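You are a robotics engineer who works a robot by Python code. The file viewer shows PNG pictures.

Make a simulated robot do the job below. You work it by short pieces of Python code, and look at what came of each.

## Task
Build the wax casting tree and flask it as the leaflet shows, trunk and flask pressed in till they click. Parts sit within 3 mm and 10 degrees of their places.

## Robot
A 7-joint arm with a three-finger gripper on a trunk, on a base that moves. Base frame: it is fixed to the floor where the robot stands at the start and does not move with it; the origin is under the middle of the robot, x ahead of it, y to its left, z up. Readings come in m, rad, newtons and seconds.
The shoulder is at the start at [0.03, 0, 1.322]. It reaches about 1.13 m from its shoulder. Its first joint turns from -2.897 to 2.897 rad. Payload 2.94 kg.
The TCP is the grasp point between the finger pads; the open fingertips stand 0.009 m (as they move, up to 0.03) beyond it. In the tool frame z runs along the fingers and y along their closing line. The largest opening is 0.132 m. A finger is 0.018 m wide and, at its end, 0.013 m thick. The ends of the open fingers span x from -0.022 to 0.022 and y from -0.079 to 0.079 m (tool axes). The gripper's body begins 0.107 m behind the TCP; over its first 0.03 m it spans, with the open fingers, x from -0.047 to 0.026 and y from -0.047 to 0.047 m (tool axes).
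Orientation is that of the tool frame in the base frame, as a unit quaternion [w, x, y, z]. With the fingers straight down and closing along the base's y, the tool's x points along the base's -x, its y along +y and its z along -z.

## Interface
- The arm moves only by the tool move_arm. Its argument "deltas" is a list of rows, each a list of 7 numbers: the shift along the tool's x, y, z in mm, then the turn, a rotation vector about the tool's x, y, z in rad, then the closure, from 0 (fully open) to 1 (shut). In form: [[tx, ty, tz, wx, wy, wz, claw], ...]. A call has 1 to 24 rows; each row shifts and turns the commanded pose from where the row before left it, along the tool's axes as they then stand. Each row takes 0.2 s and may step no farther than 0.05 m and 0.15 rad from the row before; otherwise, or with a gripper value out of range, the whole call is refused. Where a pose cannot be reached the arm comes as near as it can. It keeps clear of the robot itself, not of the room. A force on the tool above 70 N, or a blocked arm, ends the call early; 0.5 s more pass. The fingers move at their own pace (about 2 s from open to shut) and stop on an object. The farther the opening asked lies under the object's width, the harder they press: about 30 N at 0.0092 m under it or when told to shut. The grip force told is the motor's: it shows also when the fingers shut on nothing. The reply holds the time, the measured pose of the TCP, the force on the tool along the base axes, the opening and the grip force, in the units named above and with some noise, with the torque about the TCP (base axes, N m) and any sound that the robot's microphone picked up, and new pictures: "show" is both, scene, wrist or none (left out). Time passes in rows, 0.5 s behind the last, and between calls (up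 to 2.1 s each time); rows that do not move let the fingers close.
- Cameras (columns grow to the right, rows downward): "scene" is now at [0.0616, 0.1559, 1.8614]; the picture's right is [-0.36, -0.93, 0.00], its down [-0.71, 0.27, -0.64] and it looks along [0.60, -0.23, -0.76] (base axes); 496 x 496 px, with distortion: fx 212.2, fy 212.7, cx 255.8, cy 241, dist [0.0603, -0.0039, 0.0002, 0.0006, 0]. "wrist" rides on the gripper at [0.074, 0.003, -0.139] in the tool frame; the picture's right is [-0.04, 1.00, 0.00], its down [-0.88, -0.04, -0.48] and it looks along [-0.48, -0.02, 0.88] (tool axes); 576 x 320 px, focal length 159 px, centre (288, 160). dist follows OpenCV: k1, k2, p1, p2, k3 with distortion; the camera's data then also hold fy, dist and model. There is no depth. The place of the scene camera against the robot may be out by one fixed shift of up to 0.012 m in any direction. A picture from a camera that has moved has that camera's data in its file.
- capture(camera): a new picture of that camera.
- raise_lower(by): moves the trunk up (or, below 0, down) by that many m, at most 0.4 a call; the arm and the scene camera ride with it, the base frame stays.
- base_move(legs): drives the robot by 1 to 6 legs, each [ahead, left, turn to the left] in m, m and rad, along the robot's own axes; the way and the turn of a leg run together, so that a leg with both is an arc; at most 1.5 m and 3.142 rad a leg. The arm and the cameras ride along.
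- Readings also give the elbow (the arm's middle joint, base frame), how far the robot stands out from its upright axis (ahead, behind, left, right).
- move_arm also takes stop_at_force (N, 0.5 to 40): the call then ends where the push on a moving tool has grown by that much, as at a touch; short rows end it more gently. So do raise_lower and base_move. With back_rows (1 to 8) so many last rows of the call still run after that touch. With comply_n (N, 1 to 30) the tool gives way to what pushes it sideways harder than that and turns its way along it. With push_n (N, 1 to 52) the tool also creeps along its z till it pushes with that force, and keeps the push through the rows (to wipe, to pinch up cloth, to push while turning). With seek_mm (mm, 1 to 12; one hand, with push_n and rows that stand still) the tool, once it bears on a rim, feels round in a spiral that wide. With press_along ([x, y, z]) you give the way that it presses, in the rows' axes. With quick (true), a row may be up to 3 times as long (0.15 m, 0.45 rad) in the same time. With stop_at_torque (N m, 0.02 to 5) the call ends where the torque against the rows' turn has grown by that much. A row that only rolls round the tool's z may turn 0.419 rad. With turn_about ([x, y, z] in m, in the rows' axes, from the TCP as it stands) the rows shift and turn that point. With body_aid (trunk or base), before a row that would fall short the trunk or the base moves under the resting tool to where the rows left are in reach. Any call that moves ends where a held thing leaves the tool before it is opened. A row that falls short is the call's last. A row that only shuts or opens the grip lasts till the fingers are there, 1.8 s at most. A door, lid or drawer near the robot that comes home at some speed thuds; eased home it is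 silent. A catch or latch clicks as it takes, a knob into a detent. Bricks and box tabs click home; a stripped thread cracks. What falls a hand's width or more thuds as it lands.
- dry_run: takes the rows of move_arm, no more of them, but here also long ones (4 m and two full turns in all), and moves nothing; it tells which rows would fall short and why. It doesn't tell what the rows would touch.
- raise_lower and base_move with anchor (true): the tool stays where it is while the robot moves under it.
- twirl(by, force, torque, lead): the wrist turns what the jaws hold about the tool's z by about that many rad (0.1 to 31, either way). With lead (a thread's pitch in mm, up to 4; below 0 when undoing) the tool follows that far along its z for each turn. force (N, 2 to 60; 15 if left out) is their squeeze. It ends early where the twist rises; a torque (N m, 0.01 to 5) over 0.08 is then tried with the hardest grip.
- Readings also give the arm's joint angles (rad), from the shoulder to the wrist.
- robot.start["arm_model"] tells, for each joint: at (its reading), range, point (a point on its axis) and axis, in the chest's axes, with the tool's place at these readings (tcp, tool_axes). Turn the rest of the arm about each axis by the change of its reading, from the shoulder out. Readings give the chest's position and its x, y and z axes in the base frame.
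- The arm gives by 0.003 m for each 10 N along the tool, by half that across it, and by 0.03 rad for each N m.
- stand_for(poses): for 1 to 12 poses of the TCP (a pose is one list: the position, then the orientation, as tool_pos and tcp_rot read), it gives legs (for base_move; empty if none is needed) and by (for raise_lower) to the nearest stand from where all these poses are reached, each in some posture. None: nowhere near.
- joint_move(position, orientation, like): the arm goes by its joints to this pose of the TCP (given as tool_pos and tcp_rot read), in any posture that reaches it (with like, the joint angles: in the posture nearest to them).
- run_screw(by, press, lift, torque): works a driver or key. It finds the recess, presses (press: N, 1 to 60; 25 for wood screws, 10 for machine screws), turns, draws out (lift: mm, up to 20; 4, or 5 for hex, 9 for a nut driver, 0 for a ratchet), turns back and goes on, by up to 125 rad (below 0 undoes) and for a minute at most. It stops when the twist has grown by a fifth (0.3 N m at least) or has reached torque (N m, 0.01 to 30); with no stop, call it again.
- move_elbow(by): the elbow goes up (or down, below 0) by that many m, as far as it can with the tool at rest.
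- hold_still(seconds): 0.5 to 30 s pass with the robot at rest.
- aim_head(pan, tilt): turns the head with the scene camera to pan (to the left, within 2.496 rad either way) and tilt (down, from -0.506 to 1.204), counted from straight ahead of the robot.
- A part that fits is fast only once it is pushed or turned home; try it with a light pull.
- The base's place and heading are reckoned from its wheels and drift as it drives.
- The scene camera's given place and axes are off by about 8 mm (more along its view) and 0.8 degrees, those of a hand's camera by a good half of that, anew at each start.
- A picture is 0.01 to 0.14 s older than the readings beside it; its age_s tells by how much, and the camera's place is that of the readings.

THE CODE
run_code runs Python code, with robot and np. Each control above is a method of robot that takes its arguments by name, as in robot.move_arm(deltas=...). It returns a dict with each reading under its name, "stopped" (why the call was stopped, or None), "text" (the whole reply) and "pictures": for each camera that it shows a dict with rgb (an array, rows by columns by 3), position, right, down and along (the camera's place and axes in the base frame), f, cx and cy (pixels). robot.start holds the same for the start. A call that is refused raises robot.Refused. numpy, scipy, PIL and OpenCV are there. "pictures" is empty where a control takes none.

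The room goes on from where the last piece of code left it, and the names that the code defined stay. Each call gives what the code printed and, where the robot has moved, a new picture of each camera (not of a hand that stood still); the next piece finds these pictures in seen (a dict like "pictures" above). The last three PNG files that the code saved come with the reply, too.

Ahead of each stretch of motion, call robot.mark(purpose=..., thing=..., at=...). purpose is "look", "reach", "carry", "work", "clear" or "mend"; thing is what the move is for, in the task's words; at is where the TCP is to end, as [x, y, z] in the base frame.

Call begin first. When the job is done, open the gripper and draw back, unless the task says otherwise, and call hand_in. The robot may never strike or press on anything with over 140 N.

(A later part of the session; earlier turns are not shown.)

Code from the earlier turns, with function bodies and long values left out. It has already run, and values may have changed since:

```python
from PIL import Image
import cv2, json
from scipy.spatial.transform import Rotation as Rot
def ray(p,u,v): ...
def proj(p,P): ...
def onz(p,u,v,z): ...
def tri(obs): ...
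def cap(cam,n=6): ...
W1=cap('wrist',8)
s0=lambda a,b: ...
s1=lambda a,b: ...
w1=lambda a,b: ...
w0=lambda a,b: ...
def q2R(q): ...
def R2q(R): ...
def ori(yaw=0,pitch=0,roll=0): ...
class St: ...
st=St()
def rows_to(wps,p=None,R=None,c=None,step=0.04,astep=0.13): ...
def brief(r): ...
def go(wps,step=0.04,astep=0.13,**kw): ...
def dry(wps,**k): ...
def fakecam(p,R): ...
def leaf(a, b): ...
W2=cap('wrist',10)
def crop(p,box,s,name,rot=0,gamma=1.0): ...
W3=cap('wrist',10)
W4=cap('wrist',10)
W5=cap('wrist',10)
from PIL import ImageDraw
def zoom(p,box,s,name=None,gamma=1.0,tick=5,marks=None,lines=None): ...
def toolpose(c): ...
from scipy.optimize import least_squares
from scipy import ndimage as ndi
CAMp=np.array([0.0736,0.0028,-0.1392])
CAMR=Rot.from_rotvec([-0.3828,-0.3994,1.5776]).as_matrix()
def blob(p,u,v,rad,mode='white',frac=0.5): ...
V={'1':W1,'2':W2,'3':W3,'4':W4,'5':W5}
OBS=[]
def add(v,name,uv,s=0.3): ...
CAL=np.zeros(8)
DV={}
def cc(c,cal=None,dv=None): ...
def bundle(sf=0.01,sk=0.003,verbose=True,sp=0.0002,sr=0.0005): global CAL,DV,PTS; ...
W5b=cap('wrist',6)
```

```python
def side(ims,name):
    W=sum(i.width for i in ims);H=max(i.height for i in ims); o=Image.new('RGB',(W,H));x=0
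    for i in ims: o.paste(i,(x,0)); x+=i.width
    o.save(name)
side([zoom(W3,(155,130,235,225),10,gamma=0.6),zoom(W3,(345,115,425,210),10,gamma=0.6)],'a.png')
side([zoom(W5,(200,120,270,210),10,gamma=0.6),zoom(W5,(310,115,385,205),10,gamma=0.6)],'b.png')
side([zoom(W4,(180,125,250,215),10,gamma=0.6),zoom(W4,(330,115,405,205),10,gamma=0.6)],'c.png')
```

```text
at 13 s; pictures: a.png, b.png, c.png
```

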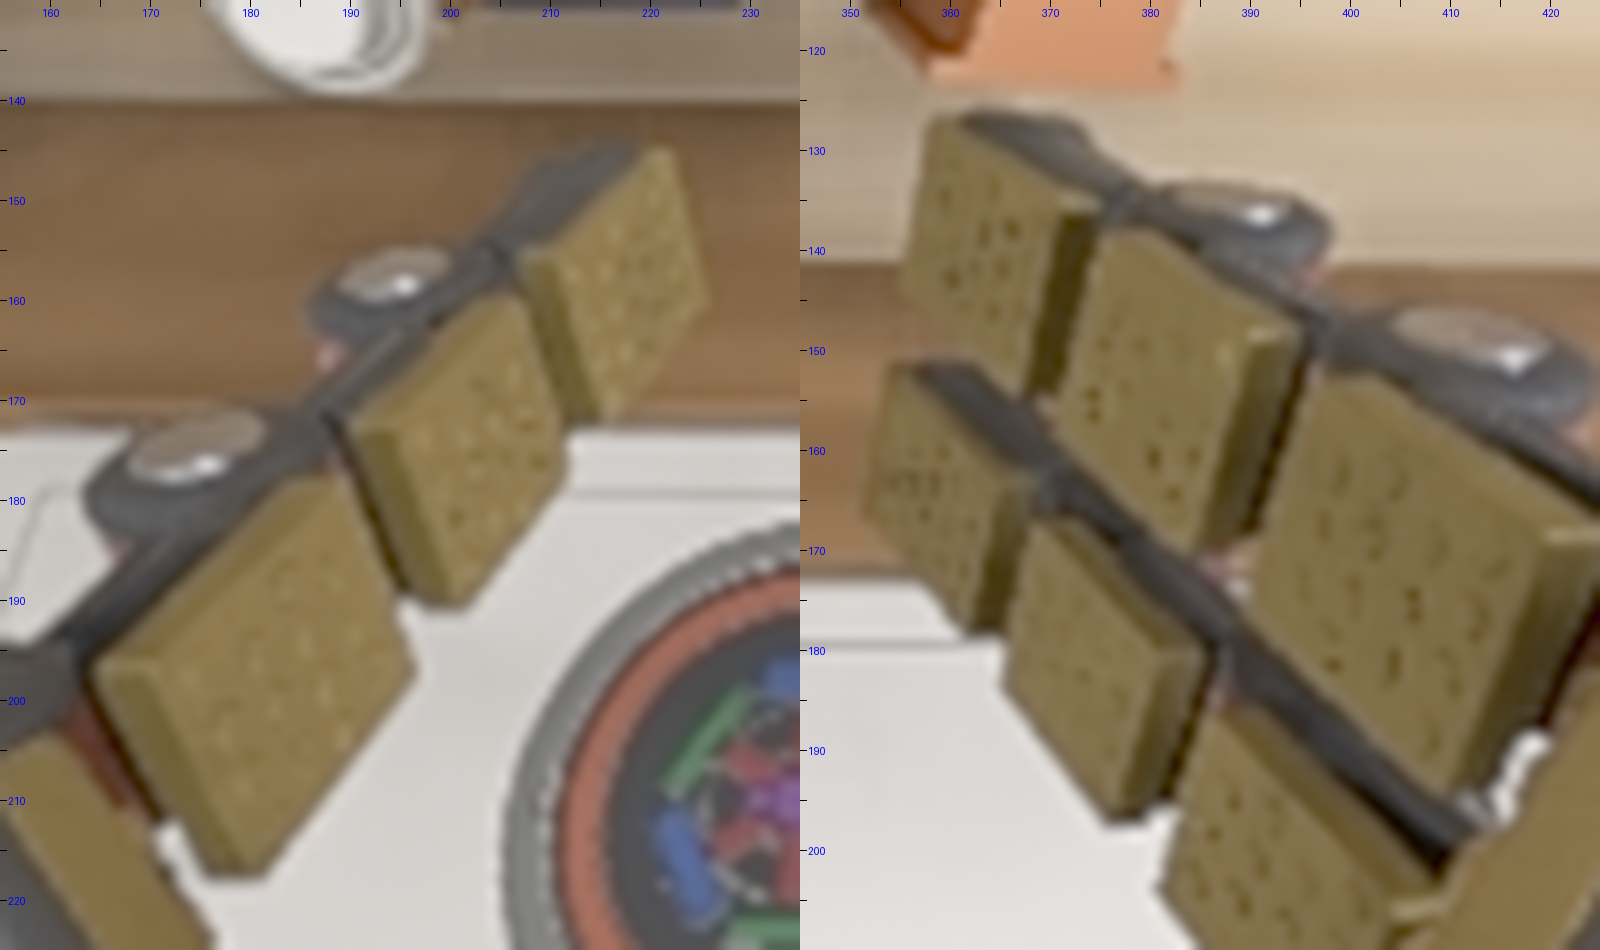

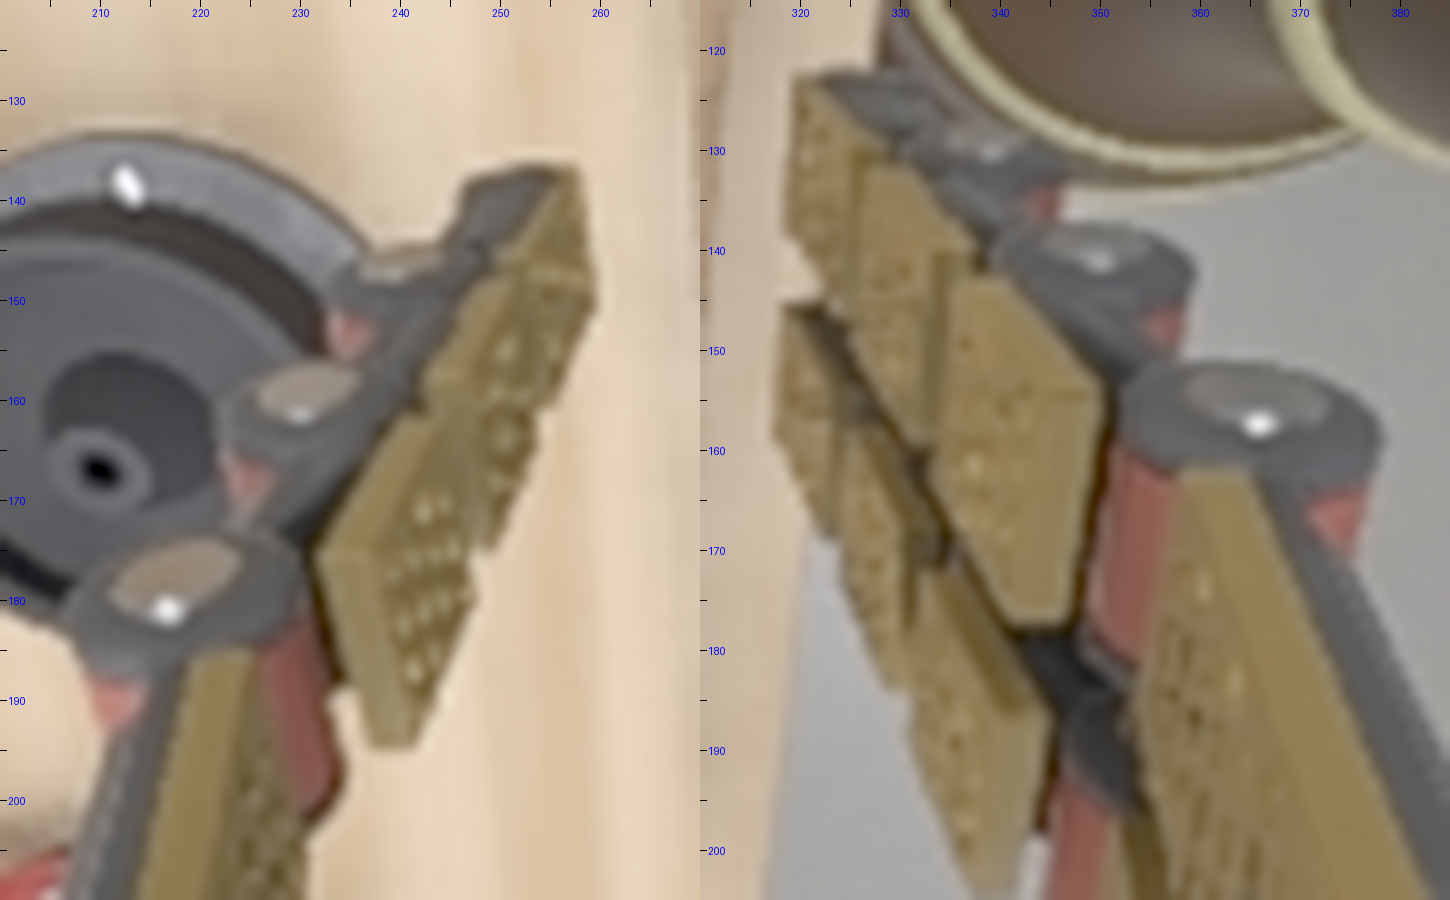

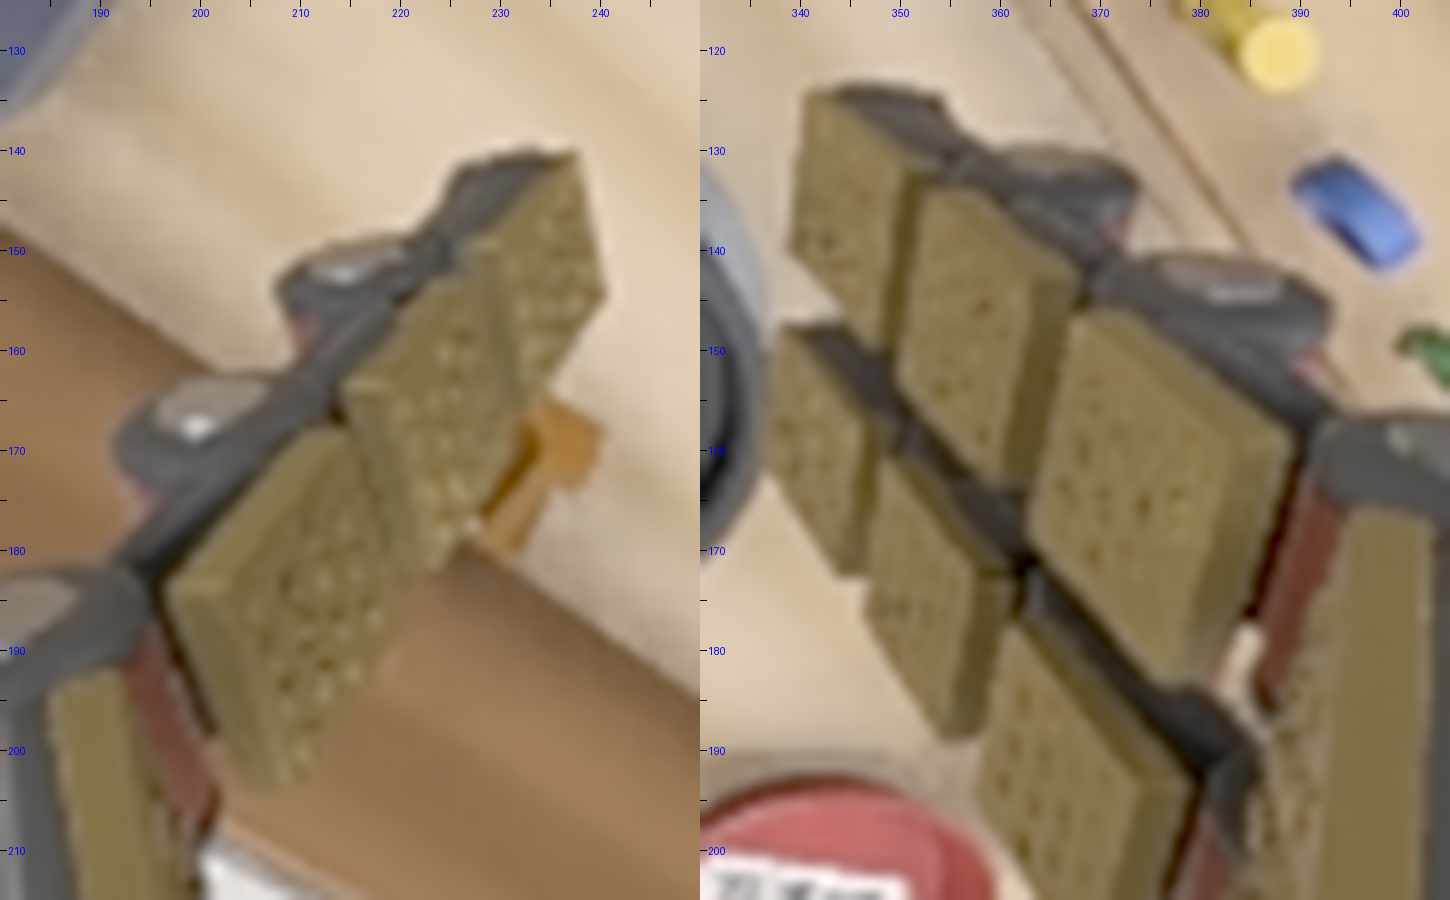

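```python
def toolcam(cal=None):
    cal=CAL if cal is None else cal
    M=Rot.from_rotvec(cal[3:6]).as_matrix()@CAMR
    return dict(position=CAMp+cal[:3],right=M[:,0],down=M[:,1],along=M[:,2],f=159.1*(1+cal[6]),cx=288.,cy=160.,dist=np.array([cal[7],0,0,0,0]))
def onplane(p,u,v,ax,val):
    o,d=ray(p,u,v); return o+d*(val-o[ax])/d[ax]
FING=[(0.1319,[(222.3,144.7),(226.2,159.3),(357.6,126.4),(354.8,143.8),(353.7,151.0),(351.0,166.3)]),
(0.106,[(237.8,140.0),(240.7,154.5),(340.5,124.0),(338.5,140.0),(337.8,147.3),(336,162)]),
(0.0662,[(257.8,136.3),(259.8,150.2),(319.3,122.4),(318.3,138.3),(318.0,145.2),(317.0,159.0)])]
XS=[.009,-.009,.022,.004,-.004,-.022]; SG=[-1,-1,1,1,1,1]
for g,uv in FING:
    print(g)
    for (u,v),x,s in zip(uv,XS,SG):
        print('  on y',onplane(toolcam(),u,v,1,s*g/2)*1000,' on x',onplane(toolcam(),u,v,0,x)*1000)
def f(x):
    cal=CAL.copy(); cal[:6]=x[:6]; res=[]
    for i,(g,uv) in enumerate(FING):
        P=[[X,s*g/2,x[6+2*i+(s>0)]] for X,s in zip(XS,SG)]
        res.append((proj(toolcam(cal),P)-uv).ravel()/0.3)
    res.append((x[3:6]-CAL[3:6])/0.003); res.append((x[:3]-CAL[:3])/[0.002,0.002,0.004])
    return np.concatenate(res)
s=least_squares(f,np.r_[CAL[:6],[0.015]*6],x_scale=0.001); print(s.x*1000,s.fun.round(1))
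```

```text
0.1319
  on y [  8.6857 -65.95     6.6021]  on x [  9.     -65.5972   5.8197]
  on y [ -7.9293 -65.95     7.0725]  on x [ -9.     -66.8873   9.1579]
  on y [21.1132 65.95    8.5998]  on x [22.     64.6916  5.7625]
  on y [ 3.4144 65.95    8.1721]  on x [ 4.     65.3484  6.8196]
  on y [-4.4052 65.95    7.8478]  on x [-4.     65.579   7.0156]
  on y [-22.7043  65.95     7.9898]  on x [-22.      65.4359   6.8355]
0.106
  on y [  9.4096 -53.      16.1139]  on x [  9.     -53.3742  17.2133]
  on y [ -7.3803 -53.      16.1021]  on x [ -9.     -54.1482  19.4752]
  on y [20.9    53.     19.6128]  on x [22.     51.7517 15.8494]
  on y [ 3.4757 53.     19.9247]  on x [ 4.     52.5669 18.6163]
  on y [-4.7916 53.     19.3775]  on x [-4.     52.4209 17.6341]
  on y [-23.239   53.      19.5489]  on x [-22.      52.2778  17.3724]
0.0662
  on y [ 10.2806 -33.1     22.5987]  on x [  9.     -33.8427  26.2338]
  on y [ -6.3825 -33.1     23.2495]  on x [ -9.     -34.2758  29.0272]
  on y [20.9769 33.1    28.4929]  on x [22.     32.3746 24.7918]
  on y [ 2.7495 33.1    29.2328]  on x [ 4.     32.4628 25.9676]
  on y [-5.462 33.1   28.792]  on x [-4.     32.4389 25.4131]
  on y [-24.1955  33.1     30.3224]  on x [-22.      32.31    26.2479]
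[-5.7238 -2.0324 -0.6792 -9.1964  0.457  -3.058   8.2674  6.5098 18.584  17.3631 27.7549 25.6147] [-0.5 -2.5  0.   1.7  0.6 -0.9 -0.2  0.3 -0.7  0.6 -0.4  0.3  0.2 -1.1  0.8  1.5  0.  -1.5  0.1  1.4 -0.4  0.2 -0.1 -0.2  0.8 -1.3  0.8  1.7 -0.6
 -0.6 -0.2  0.4 -0.4 -0.3  0.5  0.7 -0.3 -0.6  0.4  0.2  0.3  0. ]
at 13 s; pictures: none, as the robot has not moved
```

```python
def bundle(sf=0.004,sk=0.001,verbose=True,sp=0.0007,sr=0.001):
    global CAL,PTS,DV,TIPZ
    names=sorted({o[1] for o in OBS if sum(q[1]==o[1] for q in OBS)>1}); vs=sorted({o[0] for o in OBS})
    ob=[o for o in OBS if o[1] in names]
    X0=[tri([(cc(V[o[0]]),o[2],o[3]) for o in ob if o[1]==n])[0] for n in names]
    byv={v:[o for o in ob if o[0]==v] for v in vs}; vs=[v for v in vs if byv[v]]
    idx={v:[names.index(o[1]) for o in byv[v]] for v in vs}; uv={v:np.array([o[2:5] for o in byv[v]]) for v in vs}
    nf=len(FING); a=8+nf; b=a+6*len(vs)
    def f(x):
        cal=x[:8]; dv=x[a:b].reshape(-1,6); P=x[b:].reshape(-1,3); res=[]
        for i,v in enumerate(vs):
            res.append(((np.atleast_2d(proj(cc(V[v],cal,dv[i]),P[idx[v]]))-uv[v][:,:2])/uv[v][:,2:]).ravel())
        for i,(g,q) in enumerate(FING):
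            res.append((proj(toolcam(cal),[[X,s*g/2,x[8+i]] for X,s in zip(XS,SG)])-q).ravel()/0.5)
        res+= [[(x[8]-0.0087)/0.0007],cal[:3]/0.004,cal[3:6]/0.008,[cal[6]/sf,cal[7]/sk],(dv[:,:3]/sp).ravel(),(dv[:,3:]/sr).ravel()]
        return np.concatenate(res)
    s=least_squares(f,np.r_[CAL,[0.02]*nf,np.zeros(6*len(vs)),np.ravel(X0)],x_scale=0.001,loss='soft_l1',f_scale=2)
    CAL=s.x[:8]; sd=np.sqrt(np.diag(np.linalg.inv(s.jac.T@s.jac))); TIPZ=s.x[8:a]
    DV=dict(zip(vs,s.x[a:b].reshape(-1,6))); PTS=dict(zip(names,s.x[b:].reshape(-1,3)))
    print('cal',CAL,'\nsd ',sd[:8],'cost',s.cost,len(ob),'tipz',TIPZ)
    if verbose:
        for n in names: print(n,PTS[n],[(o[0],*np.round(proj(cc(V[o[0]],dv=DV[o[0]]),PTS[n])-o[2:4],1).tolist()) for o in ob if o[1]==n])
        for v in vs: print(v,DV[v]*1000)
bundle()
C=lambda v: cc(V[v],dv=DV.get(v))
for n,uv,x in [('tipback',(246.3,138.5),0.007),('k1',(232.5,150),0.008),('k1c',(240,146),0.010),('k2',(221.5,162),0.008),('k2c',(231,159),0.0105),('k3',(206,183),0.009),('k3c',(217.5,177.5),0.011),('pad1top',(252.5,146.5),0.0085)]:
    print(n,onplane(toolcam(),*uv,0,x)*1000+[0,33.1,0])
zoom(W4,(350,55,450,165),10,'a.png'); zoom(W1,(385,90,460,130),16,'b.png'); zoom(W5,(265,145,320,218),14,'c.png')
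```

```text
cal [-0.0059 -0.002   0.0008 -0.0063  0.0011 -0.0062  0.001   0.0002] 
sd  [0.0005 0.0005 0.001  0.0025 0.0024 0.002  0.0034 0.001 ] cost 15.212137142678483 48 tipz [0.0087 0.0193 0.0278]
db [ 0.882  -0.3051  0.8724] [('1', 0.0, 0.0), ('3', -0.1, 0.1), ('4', -0.0, -0.1), ('5', 0.0, 0.2)]
dg [ 0.8306 -0.3286  0.8723] [('1', -0.1, 0.0), ('4', -0.0, -0.0), ('5', -0.0, 0.1)]
dr [ 0.8792 -0.3572  0.8722] [('1', 0.1, -0.1), ('3', -0.1, 0.1), ('4', 0.0, -0.0)]
ds [ 0.9706 -0.3355  0.9232] [('1', -0.0, 0.1), ('3', 0.0, -0.1), ('4', -0.0, 0.0)]
dy [ 0.8338 -0.2764  0.8716] [('1', 0.0, -0.0), ('4', 0.0, 0.0), ('5', -0.0, -0.0)]
hole [ 0.8622 -0.1138  0.8865] [('3', -0.0, -0.0), ('4', -0.1, 0.1), ('5', 0.1, 0.0)]
lf [ 1.0476 -0.2753  0.9821] [('1', -0.0, 0.1), ('3', -0.1, -0.0), ('4', 0.2, 0.0)]
rL0 [ 0.6893 -0.1803  0.8898] [('4', -0.0, -0.0), ('5', -0.0, 0.1), ('1', -0.1, -0.0)]
rL1 [ 0.7209 -0.2007  0.8902] [('4', -0.0, 0.0), ('5', 0.1, -0.0), ('1', 0.1, 0.1)]
rL2 [ 0.7228 -0.1636  0.8901] [('4', 0.0, 0.0), ('5', -0.0, -0.0)]
rT [ 0.7109 -0.1816  0.9381] [('4', 0.1, 0.1), ('5', -0.0, -0.2), ('1', -0.1, 0.0)]
rU0 [ 0.7323 -0.1824  0.9216] [('4', -0.1, -0.0), ('5', 0.0, -0.0), ('1', 0.2, -0.0)]
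rU1 [ 0.7011 -0.1622  0.9219] [('4', -0.0, -0.0), ('5', 0.0, 0.1), ('1', -0.1, 0.0)]
rU2 [ 0.6991 -0.1995  0.9218] [('4', -0.0, -0.0), ('5', -0.0, 0.1), ('1', -0.1, -0.0)]
rc [ 0.7435 -0.2129  0.8644] [('4', -0.0, -0.1), ('5', -0.3, 0.1), ('1', 0.0, -0.7)]
screw [ 0.86   -0.1573  0.8516] [('3', 0.4, -0.0), ('4', -0.3, -0.1), ('5', -0.0, -0.3)]
1 [ 0.0803 -0.0156  0.0397  0.0138 -0.0951 -0.0018]
3 [0.0154 0.4294 0.6447 0.1413 0.1278 0.0404]
4 [ 0.1405 -1.2819 -0.0264 -0.2878  0.0449 -0.3024]
5 [-0.2388  0.5987 -0.6626  0.1745  0.2063  0.2462]
tipback [  7.     -13.2211  27.4254]
k1 [  8.     -18.6662  -4.455 ]
k1c [ 10.     -12.4161  -0.3817]
k2 [  8.     -20.6486 -27.0929]
k2c [ 10.5    -12.446  -27.3179]
k3 [  9.     -19.6634 -56.3171]
k3c [ 11.     -12.9213 -53.5253]
pad1top [ 8.5    -1.0969  0.8595]
at 13 s; pictures: a.png, b.png, c.png
```

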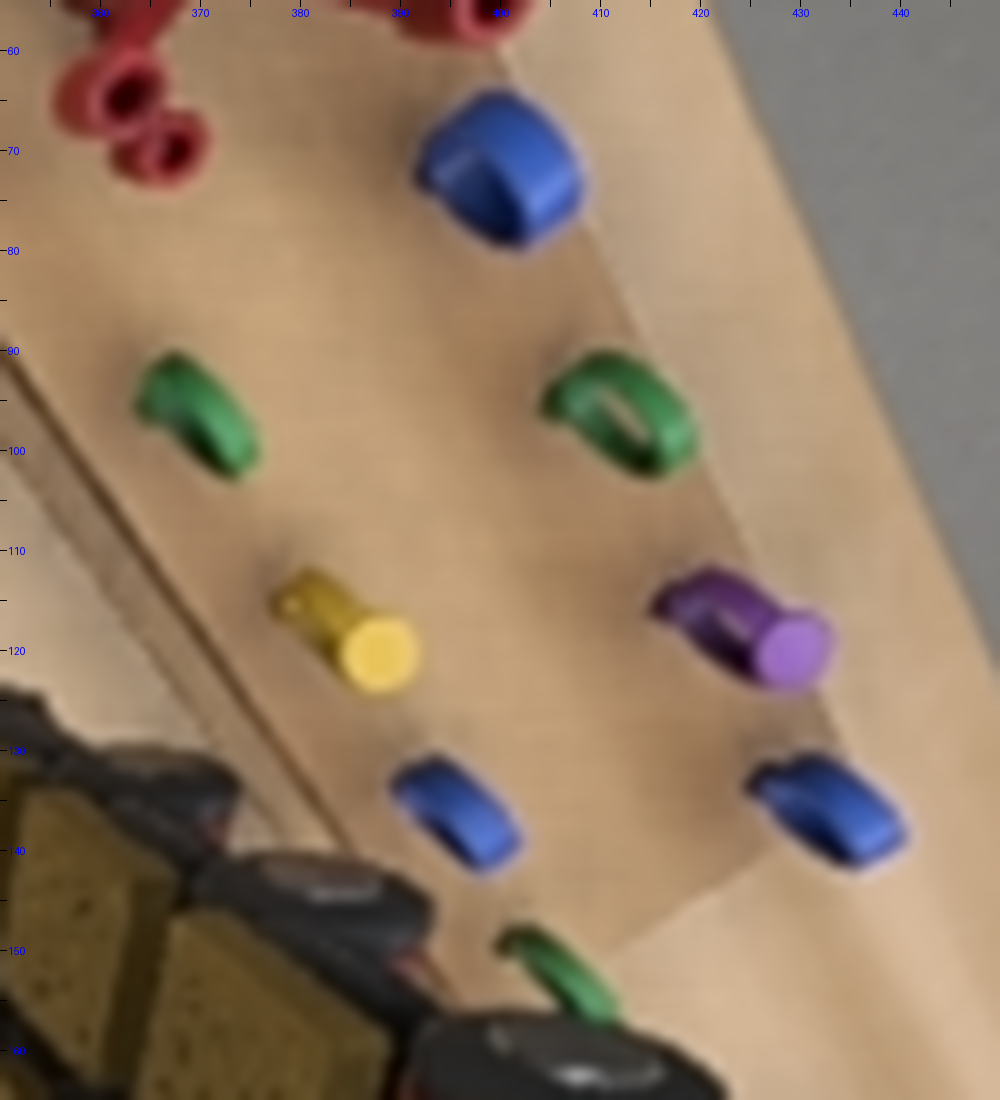

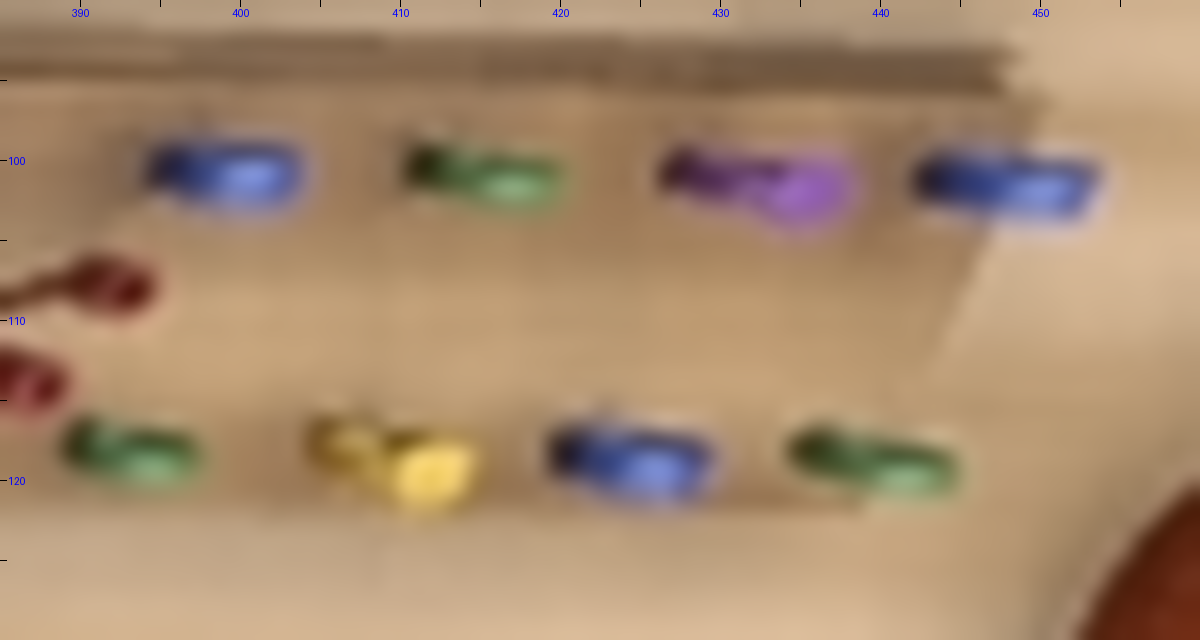

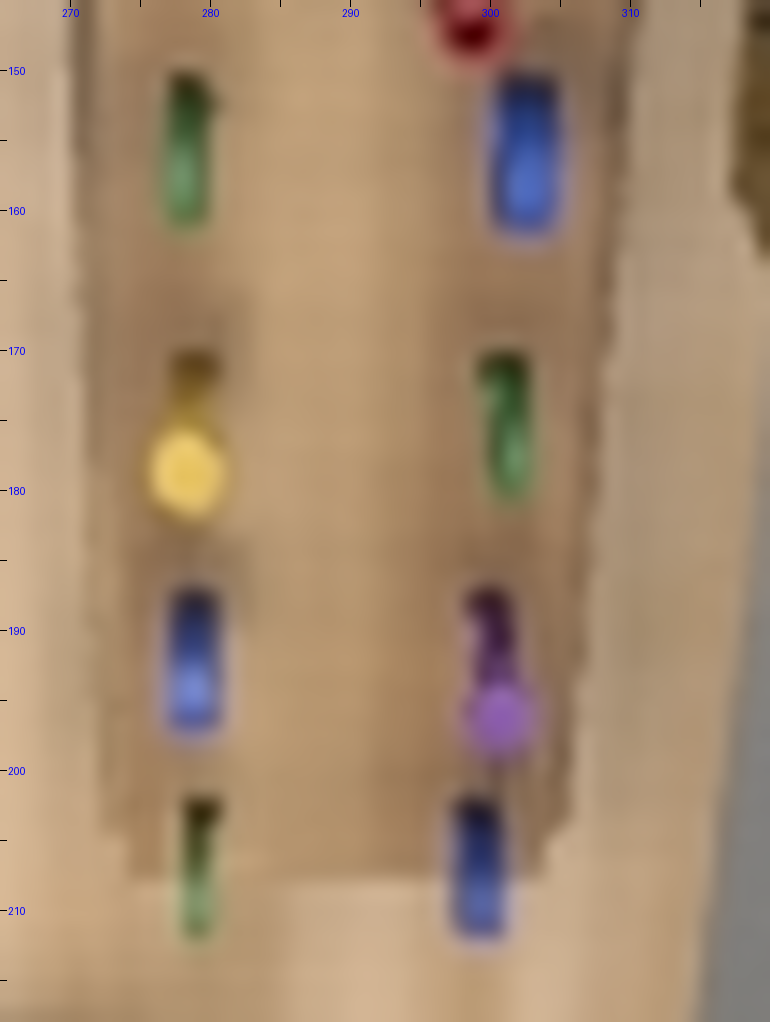

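```python
def setoff(v):
    c=C(v); st.off=c['tp']-V[v]['cp']; st.offR=c['tR']@V[v]['cR'].T
    print('off',st.off*1000,np.degrees(Rot.from_matrix(st.offR).as_rotvec()))
def snap(v,n=8):
    W=cap('wrist',n); W['cp']=st.p.copy(); W['cR']=st.R.copy(); W['rd']=st.r; V[v]=W
    p,R=toolpose(W); print('view',v,'meas-cmd',(p-st.p)*1000,np.degrees(Rot.from_matrix(R@st.R.T).as_rotvec()))
    return W
W5['cp']=st.p.copy(); W5['cR']=st.R.copy(); setoff('5')
cl=lambda mm:1-mm/132.
robot.mark(purpose='reach',thing='trunk',at=[0.7163,-0.1818,0.9388])
r=go([dict(p=np.array([0.7163,-0.1818,0.9388])-st.off,R=ori(87.1),c=cl(52))],step=0.016,stop_at_force=6)
W6=snap('6'); zoom(W6,(245,100,335,190),11,'a.png',marks=[proj(cc(W6),PTS['r'+k]) for k in ['T','U0','U1','U2','L0','L1','L2']])
```

```text
off [ 0.7784 -0.2409  0.9534] [-0.289   0.0491 -0.2267]
t 15.8 pos [0.7172, -0.1832, 0.9391] err mm [ 1.6784 -1.6409  1.2534] rot err deg [-0.16  0.    0.15] F [0.6, 0.3, -0.1] T [-0.01, -0.03, 0.0] gap 0.0519 gf 0.0 stopped None
    joints allow a turn about the tool's z of [4.538, -1.396]
view 6 meas-cmd [ 2.4767 -2.547   0.992 ] [-0.2     0.0558  0.1457]
at 16 s; pictures: scene, wrist, a.png
```

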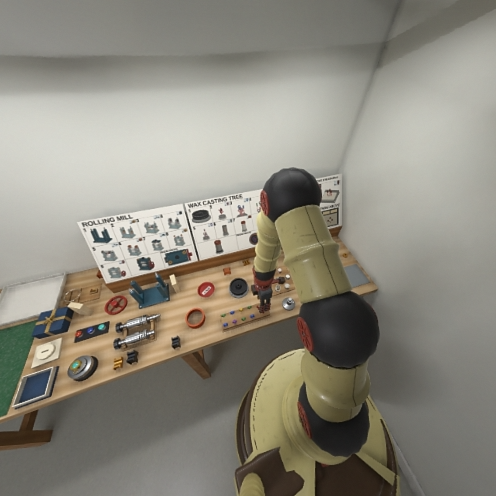

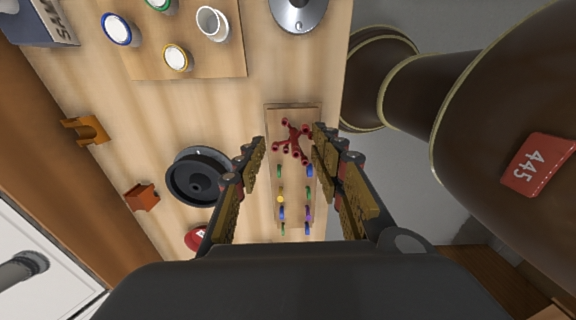

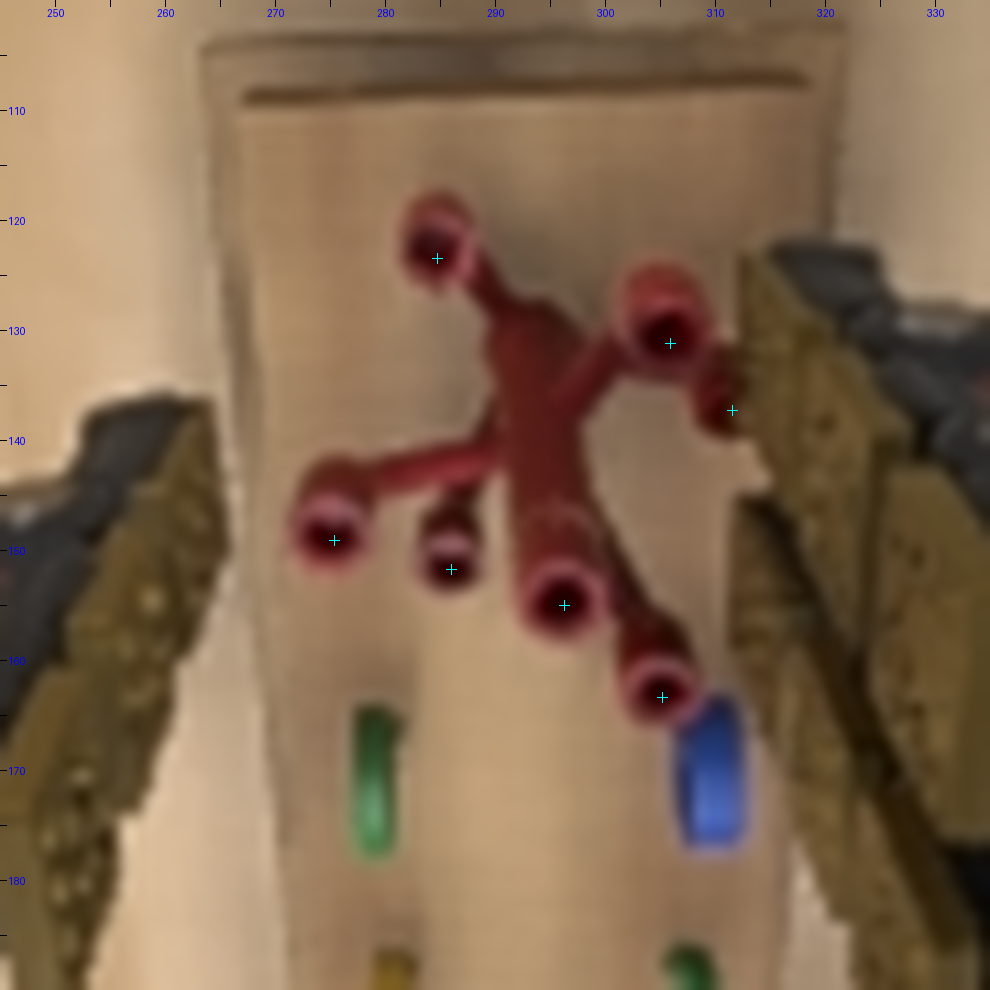

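```python
for n,(X,Y) in dict(T=(561,602),U0=(330,535),U1=(659,694),U2=(666,337),L1=(434,251),L2=(449,567)).items(): add('6','r'+n,(245+X/11,100+Y/11))
def autoadd(v,names):
    c=cc(V[v])
    for n in names:
        u,w=proj(c,PTS[n]); dep=(PTS[n]-c['position'])@c['along']
        size={'screw':0.0045,'hole':0.0055}.get(n,0.02)
        rad=size/dep*159*np.sqrt(1+((u-288)**2+(w-160)**2)/159**2)**0.5
        if not(rad*0.8<u<576-rad and rad*0.8<w<240): print(n,'out'); continue
        b=blob(V[v],u,w,max(rad,3),'dark' if n=='hole' else 'white',0.5 if n=='hole' else 0.6)
        e=np.array(b)-(u,w); ok=np.abs(e).max()<3; print(n,np.round(b,1),e.round(2),ok)
        if ok: add(v,n,b)
autoadd('6',['db','dy','screw','hole'])
FING.append((0.0519,[(264.5,136.0),(266.2,149.7),(312.0,122.8),(311.5,138.3),(311.5,145.0),(310.9,158.7)]))
bundle(verbose=False); setoff('6'); print(DV['6']*1000)
c=C('6')
for k in ['T','U0','U1','U2','L0','L1','L2']: print(k,PTS['r'+k],c['tR'].T@(PTS['r'+k]-c['tp'])*1000)
print(PTS['hole'])
```

```text
db [115.9  29.2] [-0.8  -1.45] True
dy [174.7  58.4] [-0.68 -0.89] True
screw [198.3 152.1] [-0.5   0.22] True
hole [195.6 187.9] [-0.59 -0.34] True
cal [-0.0059 -0.0019  0.0008 -0.0058  0.0011 -0.0065  0.0006  0.0003] 
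sd  [0.0005 0.0005 0.001  0.0023 0.0023 0.0019 0.0033 0.001 ] cost 20.51780574963018 58 tipz [0.0086 0.0193 0.0278 0.0288]
off [ 2.299  -2.0564  0.7014] [-0.201   0.0551  0.1665]
[-0.1778  0.4905 -0.2906 -0.017  -0.0119  0.3634]
T [ 0.7109 -0.1818  0.9383] [-1.45    6.9506  0.219 ]
U0 [ 0.7324 -0.1827  0.9218] [ -1.7069 -14.5377  16.6921]
U1 [ 0.7013 -0.1625  0.9223] [-20.3159  17.5295  16.2005]
U2 [ 0.6993 -0.1998  0.9222] [16.9932 17.722  16.411 ]
L0 [ 0.6894 -0.1806  0.89  ] [-1.8762 28.4836 48.5936]
L1 [ 0.7209 -0.201   0.8904] [17.0283 -3.989  48.1905]
L2 [ 0.7228 -0.1638  0.8904] [-20.2352  -4.1005  48.0949]
[ 0.8621 -0.1141  0.8869]
at 16 s; pictures: none, as the robot has not moved
```

```python
r=go([dict(p=st.p+st.R@np.array([-0.0016,0.0015,0]),c=cl(46)),dict(c=cl(34))])
W7=snap('7'); zoom(W7,(245,100,335,190),11,'a.png',marks=[proj(cc(W7),PTS['r'+k]) for k in ['T','U0','U1','U2','L0','L1','L2']])
```

```text
t 16.7 pos [0.7164, -0.1794, 0.938] err mm [2.2955 0.4852 0.1534] rot err deg [-0.24  0.09  0.15] F [0.1, 0.6, 0.3] T [-0.02, 0.01, -0.01] gap 0.0408 gf 18.2 stopped None
    joints allow a turn about the tool's z of [4.538, -1.396]
view 7 meas-cmd [ 2.0474 -1.8842  0.3917] [-0.2685  0.1793  0.182 ]
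at 17 s; pictures: scene, wrist, a.png
```

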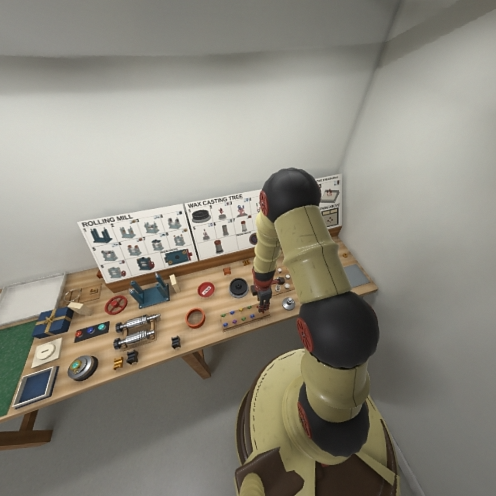

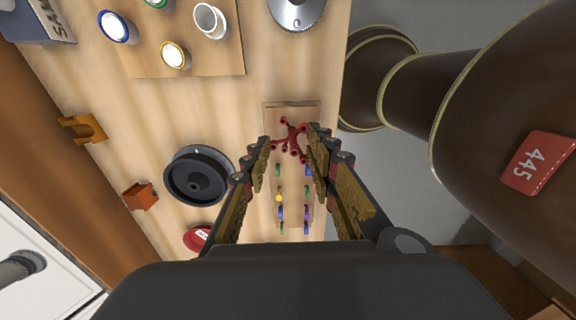

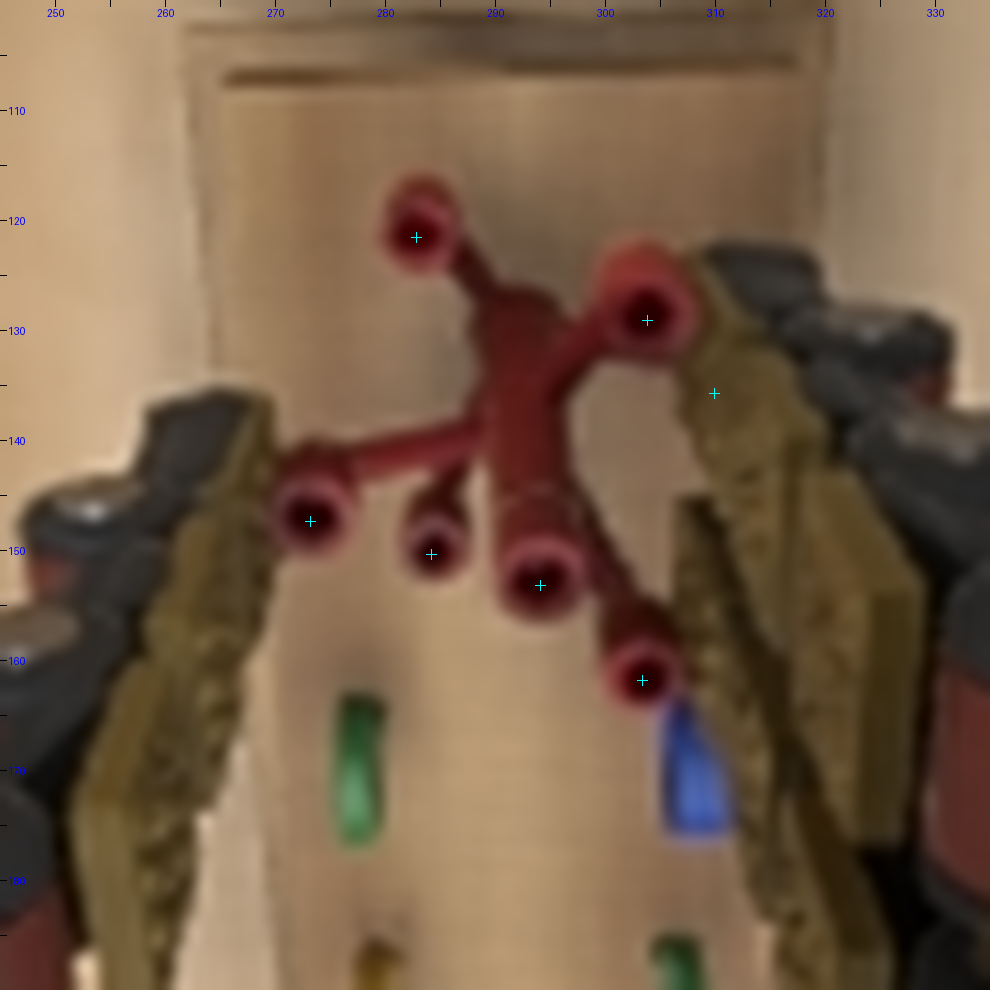

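```python
axis=np.mean([PTS['r'+k] for k in ['T','U0','U1','U2','L0','L1','L2']],0); sh=PTS['hole']-axis; sh[2]=0; print(sh)
p0=st.p.copy(); tgt=p0+sh+[0,0,0.048]
robot.mark(purpose='carry',thing='trunk',at=(tgt-[0,0,0.02]).round(4).tolist())
r=go([dict(p=p0+[0,0,0.024],step=0.008,c=cl(32)),dict(p=p0+[0.004,0,0.052]),dict(p=p0+sh*0.5+[0,0,0.062]),dict(p=p0+sh*0.93+[0,0,0.056]),dict(p=tgt)])
W8=snap('8'); zoom(W8,(245,90,335,180),11,'a.png',marks=[proj(cc(W8),PTS['hole'])],gamma=0.6)
```

```text
[0.1511 0.0676 0.    ]
t 19.0 pos [0.8667, -0.1113, 0.9863] err mm [1.4986 0.9464 0.4534] rot err deg [-0.24  0.09  0.15] F [-0.2, 0.4, 0.1] T [-0.02, 0.01, 0.01] gap 0.0408 gf 23.0 stopped None
    joints allow a turn about the tool's z of [4.363, -1.571]
view 8 meas-cmd [ 0.1676  0.5188 -0.8856] [-0.3371  0.0886  0.2633]
at 19 s; pictures: scene, wrist, a.png
```

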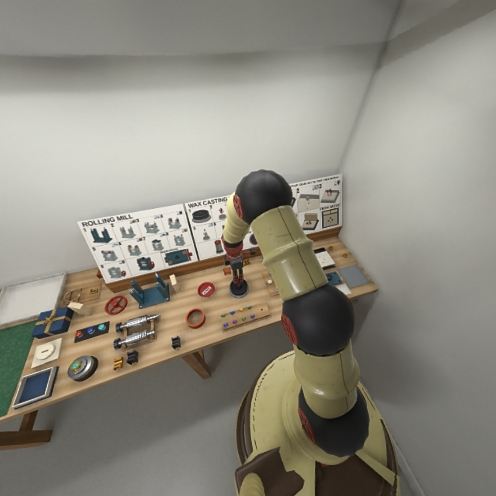

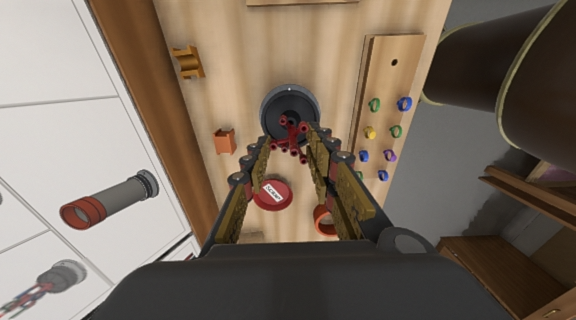

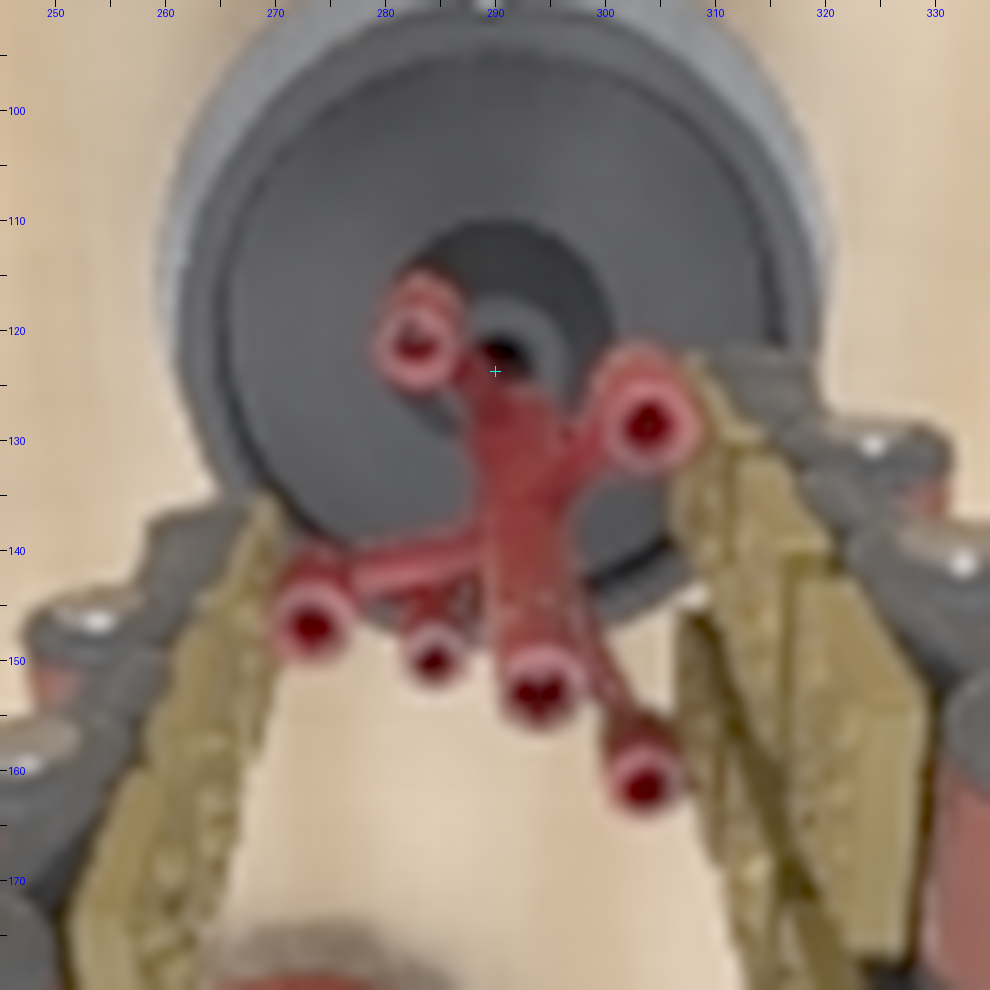

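```python
def samp(p,uv,ch=None):
    a=np.asarray(p['rgb'],float)
    return np.stack([ndi.map_coordinates(a[...,k],[uv[...,1]-.5,uv[...,0]-.5],order=3,mode='nearest') for k in range(3)],-1)
def ortho(c,cen,half,res=0.0002,name=None,gamma=0.6,circles=()):
    # picture as seen from above: up = +x, right = -y
    g=np.arange(-half,half,res)+res/2; A,B=np.meshgrid(g,g)
    P=np.stack([cen[0]-B,cen[1]-A,np.full_like(A,cen[2])],-1)
    im=samp(c,proj(c,P.reshape(-1,3)).reshape(*A.shape,2))
    im=Image.fromarray((255*(np.clip(im,0,255)/255)**gamma).astype(np.uint8)); d=ImageDraw.Draw(im); m=len(g)/2
    for r_ in circles: d.ellipse([m-r_/res,m-r_/res,m+r_/res,m+r_/res],outline=(0,255,255))
    d.line([m-4,m,m+4,m],fill=(0,255,255)); d.line([m,m-4,m,m+4],fill=(0,255,255))
    if name: im.save(name)
    return im
autoadd('7',['db','dy','screw','hole']); autoadd('8',['screw']); add('8','hole',(290.45,123.6),0.4)
bundle(verbose=False); setoff('8')
side([ortho(C(v),PTS['hole'],0.016,0.0001,circles=(0.004,0.0085)) for v in '34678'],'a.png')
c=C('8'); print('hole tool',c['tR'].T@(PTS['hole']-c['tp'])*1000)
def treemodel(yaw=0,r=0.0216,hu=0.0317,ht=0.048):
    M={'T':[0,0,ht]}
    for k,a,h in [('U0',0,hu),('U1',120,hu),('U2',240,hu),('L0',180,0),('L1',300,0),('L2',60,0)]:
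        M[k]=[r*np.cos(np.radians(a+yaw)),r*np.sin(np.radians(a+yaw)),h]
    return {k:np.array(v) for k,v in M.items()}
TM=treemodel()
pk={n:(245+X/11,90+Y/11) for n,(X,Y) in dict(T=(539,691),U0=(311,627),U1=(644,786),U2=(646,424),L1=(416,342),L2=(433,661)).items()}
Rn=ori(90).T
def f(x):
    Rr=Rot.from_rotvec(x[3:]).as_matrix()@Rn
    return np.r_[np.concatenate([proj(toolcam(),x[:3]+Rr@TM[k])-pk[k] for k in pk])/0.2,(x[2]-0.0482)/0.0007]
s=least_squares(f,[0,0.005,0.048,0,0,0],x_scale=0.001); print(s.x[:3]*1000,np.degrees(s.x[3:]),s.fun.round(1))
print('peg tip tool',(s.x[:3]+Rot.from_rotvec(s.x[3:]).as_matrix()@Rn@[0,0,-0.04])*1000)
b=blob(W8,394.3,62,6,'dark'); print('rack hole',onz(c,*b,0.8646),axis)
zoom(W8,(345,50,425,190),9,'b.png')
S8=cap('scene',8); zoom(S8,(215,250,260,305),16,'c.png',gamma=0.7)
```

```text
db [112.7  26.7] [ 0.16 -0.49] True
dy [172.1  55.9] [-0.07 -0.65] True
screw [196.7 151.1] [0.16 0.15] True
hole [193.7 186.9] [-0.13 -0.48] True
screw [288.5  90.5] [-0.39  0.05] True
cal [-0.0059 -0.0019  0.0008 -0.0058  0.0009 -0.0066  0.0008  0.0004] 
sd  [0.0005 0.0004 0.0009 0.0022 0.0022 0.0018 0.0033 0.001 ] cost 23.047839637501887 64 tipz [0.0086 0.0193 0.0278 0.0288]
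off [ 0.0896  0.562  -0.8918] [-0.3362  0.093   0.259 ]
hole tool [ 2.136   2.9534 98.0641]
[ 0.4423  5.019  48.2498] [ 0.1621 -0.0459 -0.1132] [ 0.4  0.4 -1.2 -0.1 -0.1 -0.8  0.4 -0.   0.2  0.5  0.3  0.   0.1]
peg tip tool [ 0.4101  4.9058 88.2496]
rack hole [ 0.7102 -0.1817  0.8646] [ 0.711  -0.1817  0.9108]
at 19 s; pictures: a.png, b.png, c.png
```

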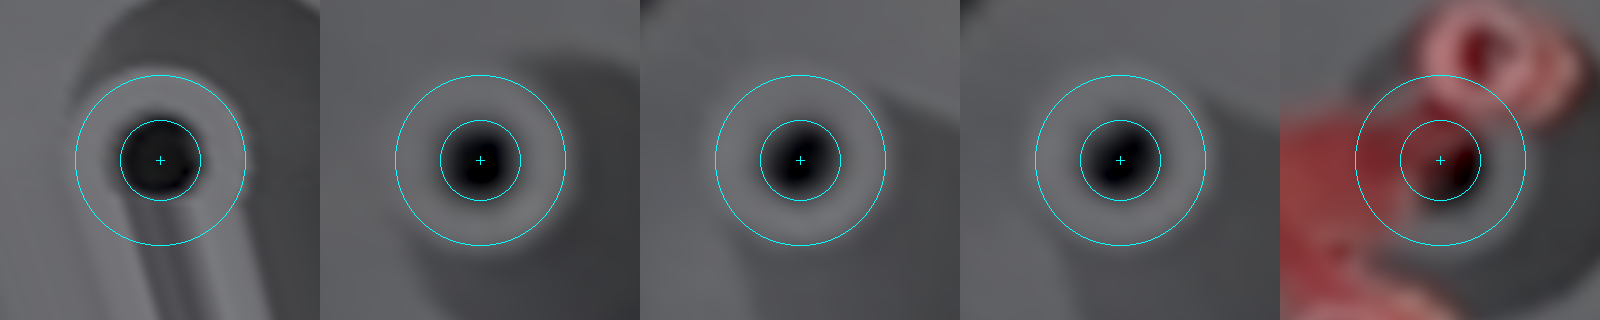

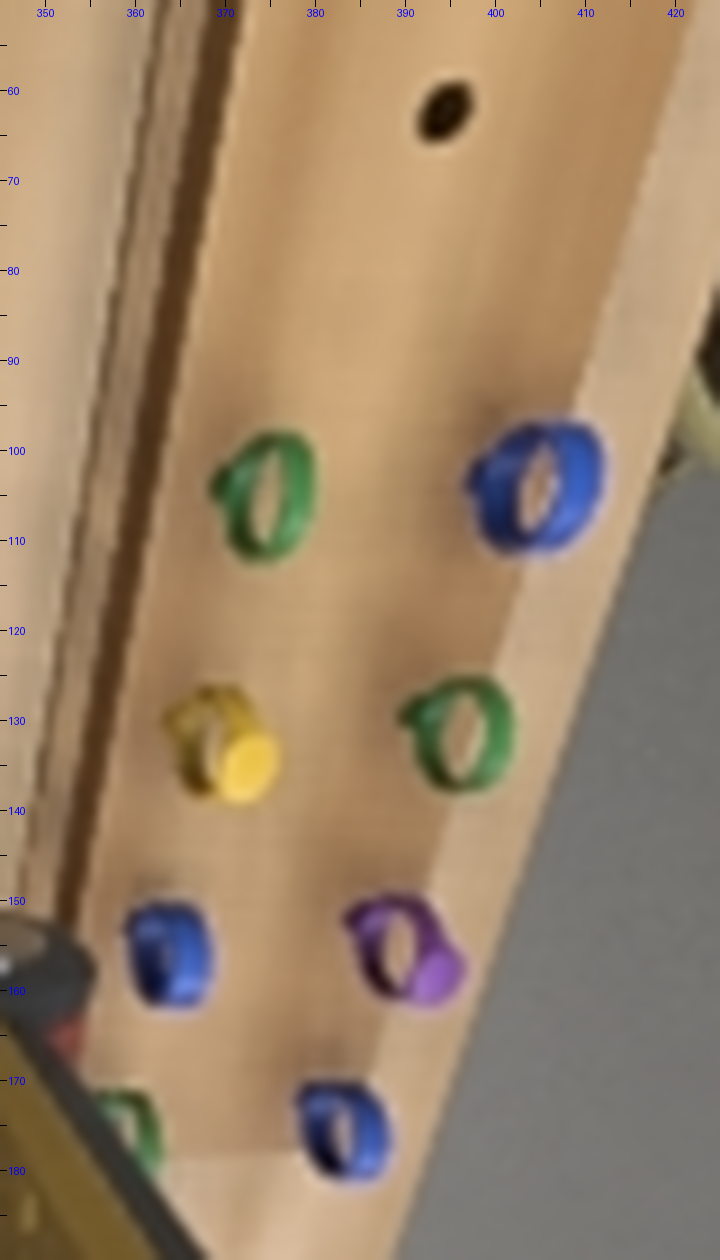

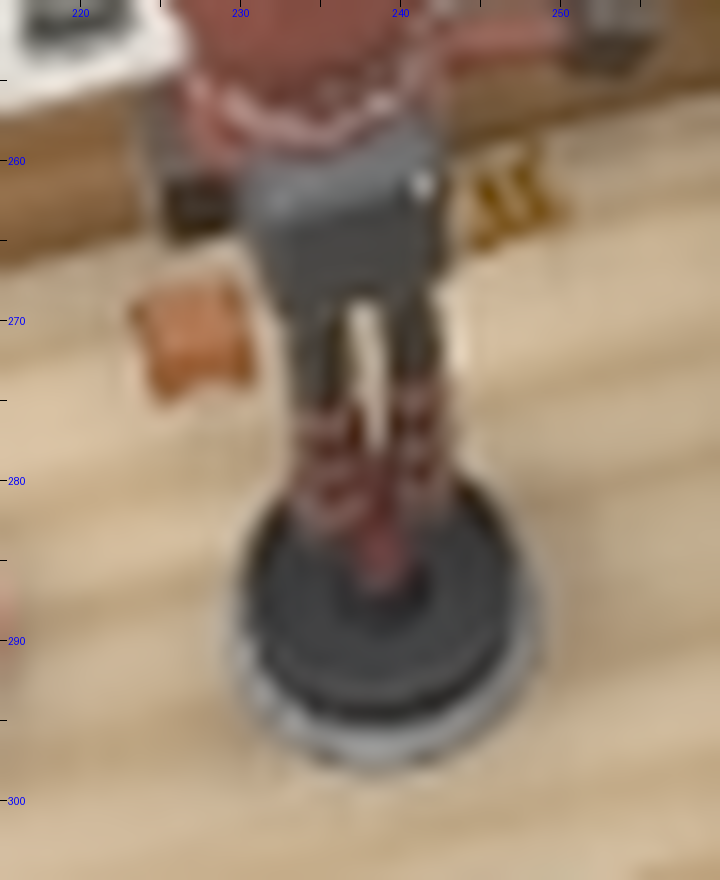

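```python
r=go([dict(p=st.p+st.R@np.array([0.0017,-0.00195,0.006]),n=2)],stop_at_force=5)
W9=snap('9'); autoadd('9',['screw'])
add('8','rh',blob(W8,394.3,62,6,'dark')); u,v=proj(cc(W9),[0.7102,-0.1817,0.8646]); add('9','rh',blob(W9,u,v,6,'dark'))
bundle(verbose=False); setoff('9'); c=C('9'); print('hole tool',c['tR'].T@(PTS['hole']-c['tp'])*1000)
side([ortho(C(v),PTS['hole'],0.02,0.0001,circles=(0.004,0.0085)) for v in '89'],'a.png')
```

```text
t 19.8 pos [0.8678, -0.1121, 0.98] err mm [0.7371 1.9429 0.1534] rot err deg [-0.24  0.09  0.15] F [-0.5, 0.1, 0.1] T [0.0, 0.03, 0.02] gap 0.0408 gf 23.2 stopped None
    joints allow a turn about the tool's z of [4.363, -1.571]
view 9 meas-cmd [ 1.2571 -0.2795 -0.9851] [-0.2485  0.1999  0.1676]
screw [290.5  92.5] [-0.2  0.1] True
cal [-0.0059 -0.0019  0.0008 -0.0059  0.0009 -0.0065  0.0008  0.0004] 
sd  [0.0005 0.0004 0.0009 0.0022 0.0022 0.0018 0.0033 0.001 ] cost 23.106687884784776 67 tipz [0.0086 0.0193 0.0278 0.0288]
off [ 1.0945 -0.3404 -0.9797] [-0.2494  0.2024  0.1673]
hole tool [-0.3137  5.7051 92.0637]
at 20 s; pictures: scene, wrist, a.png
```

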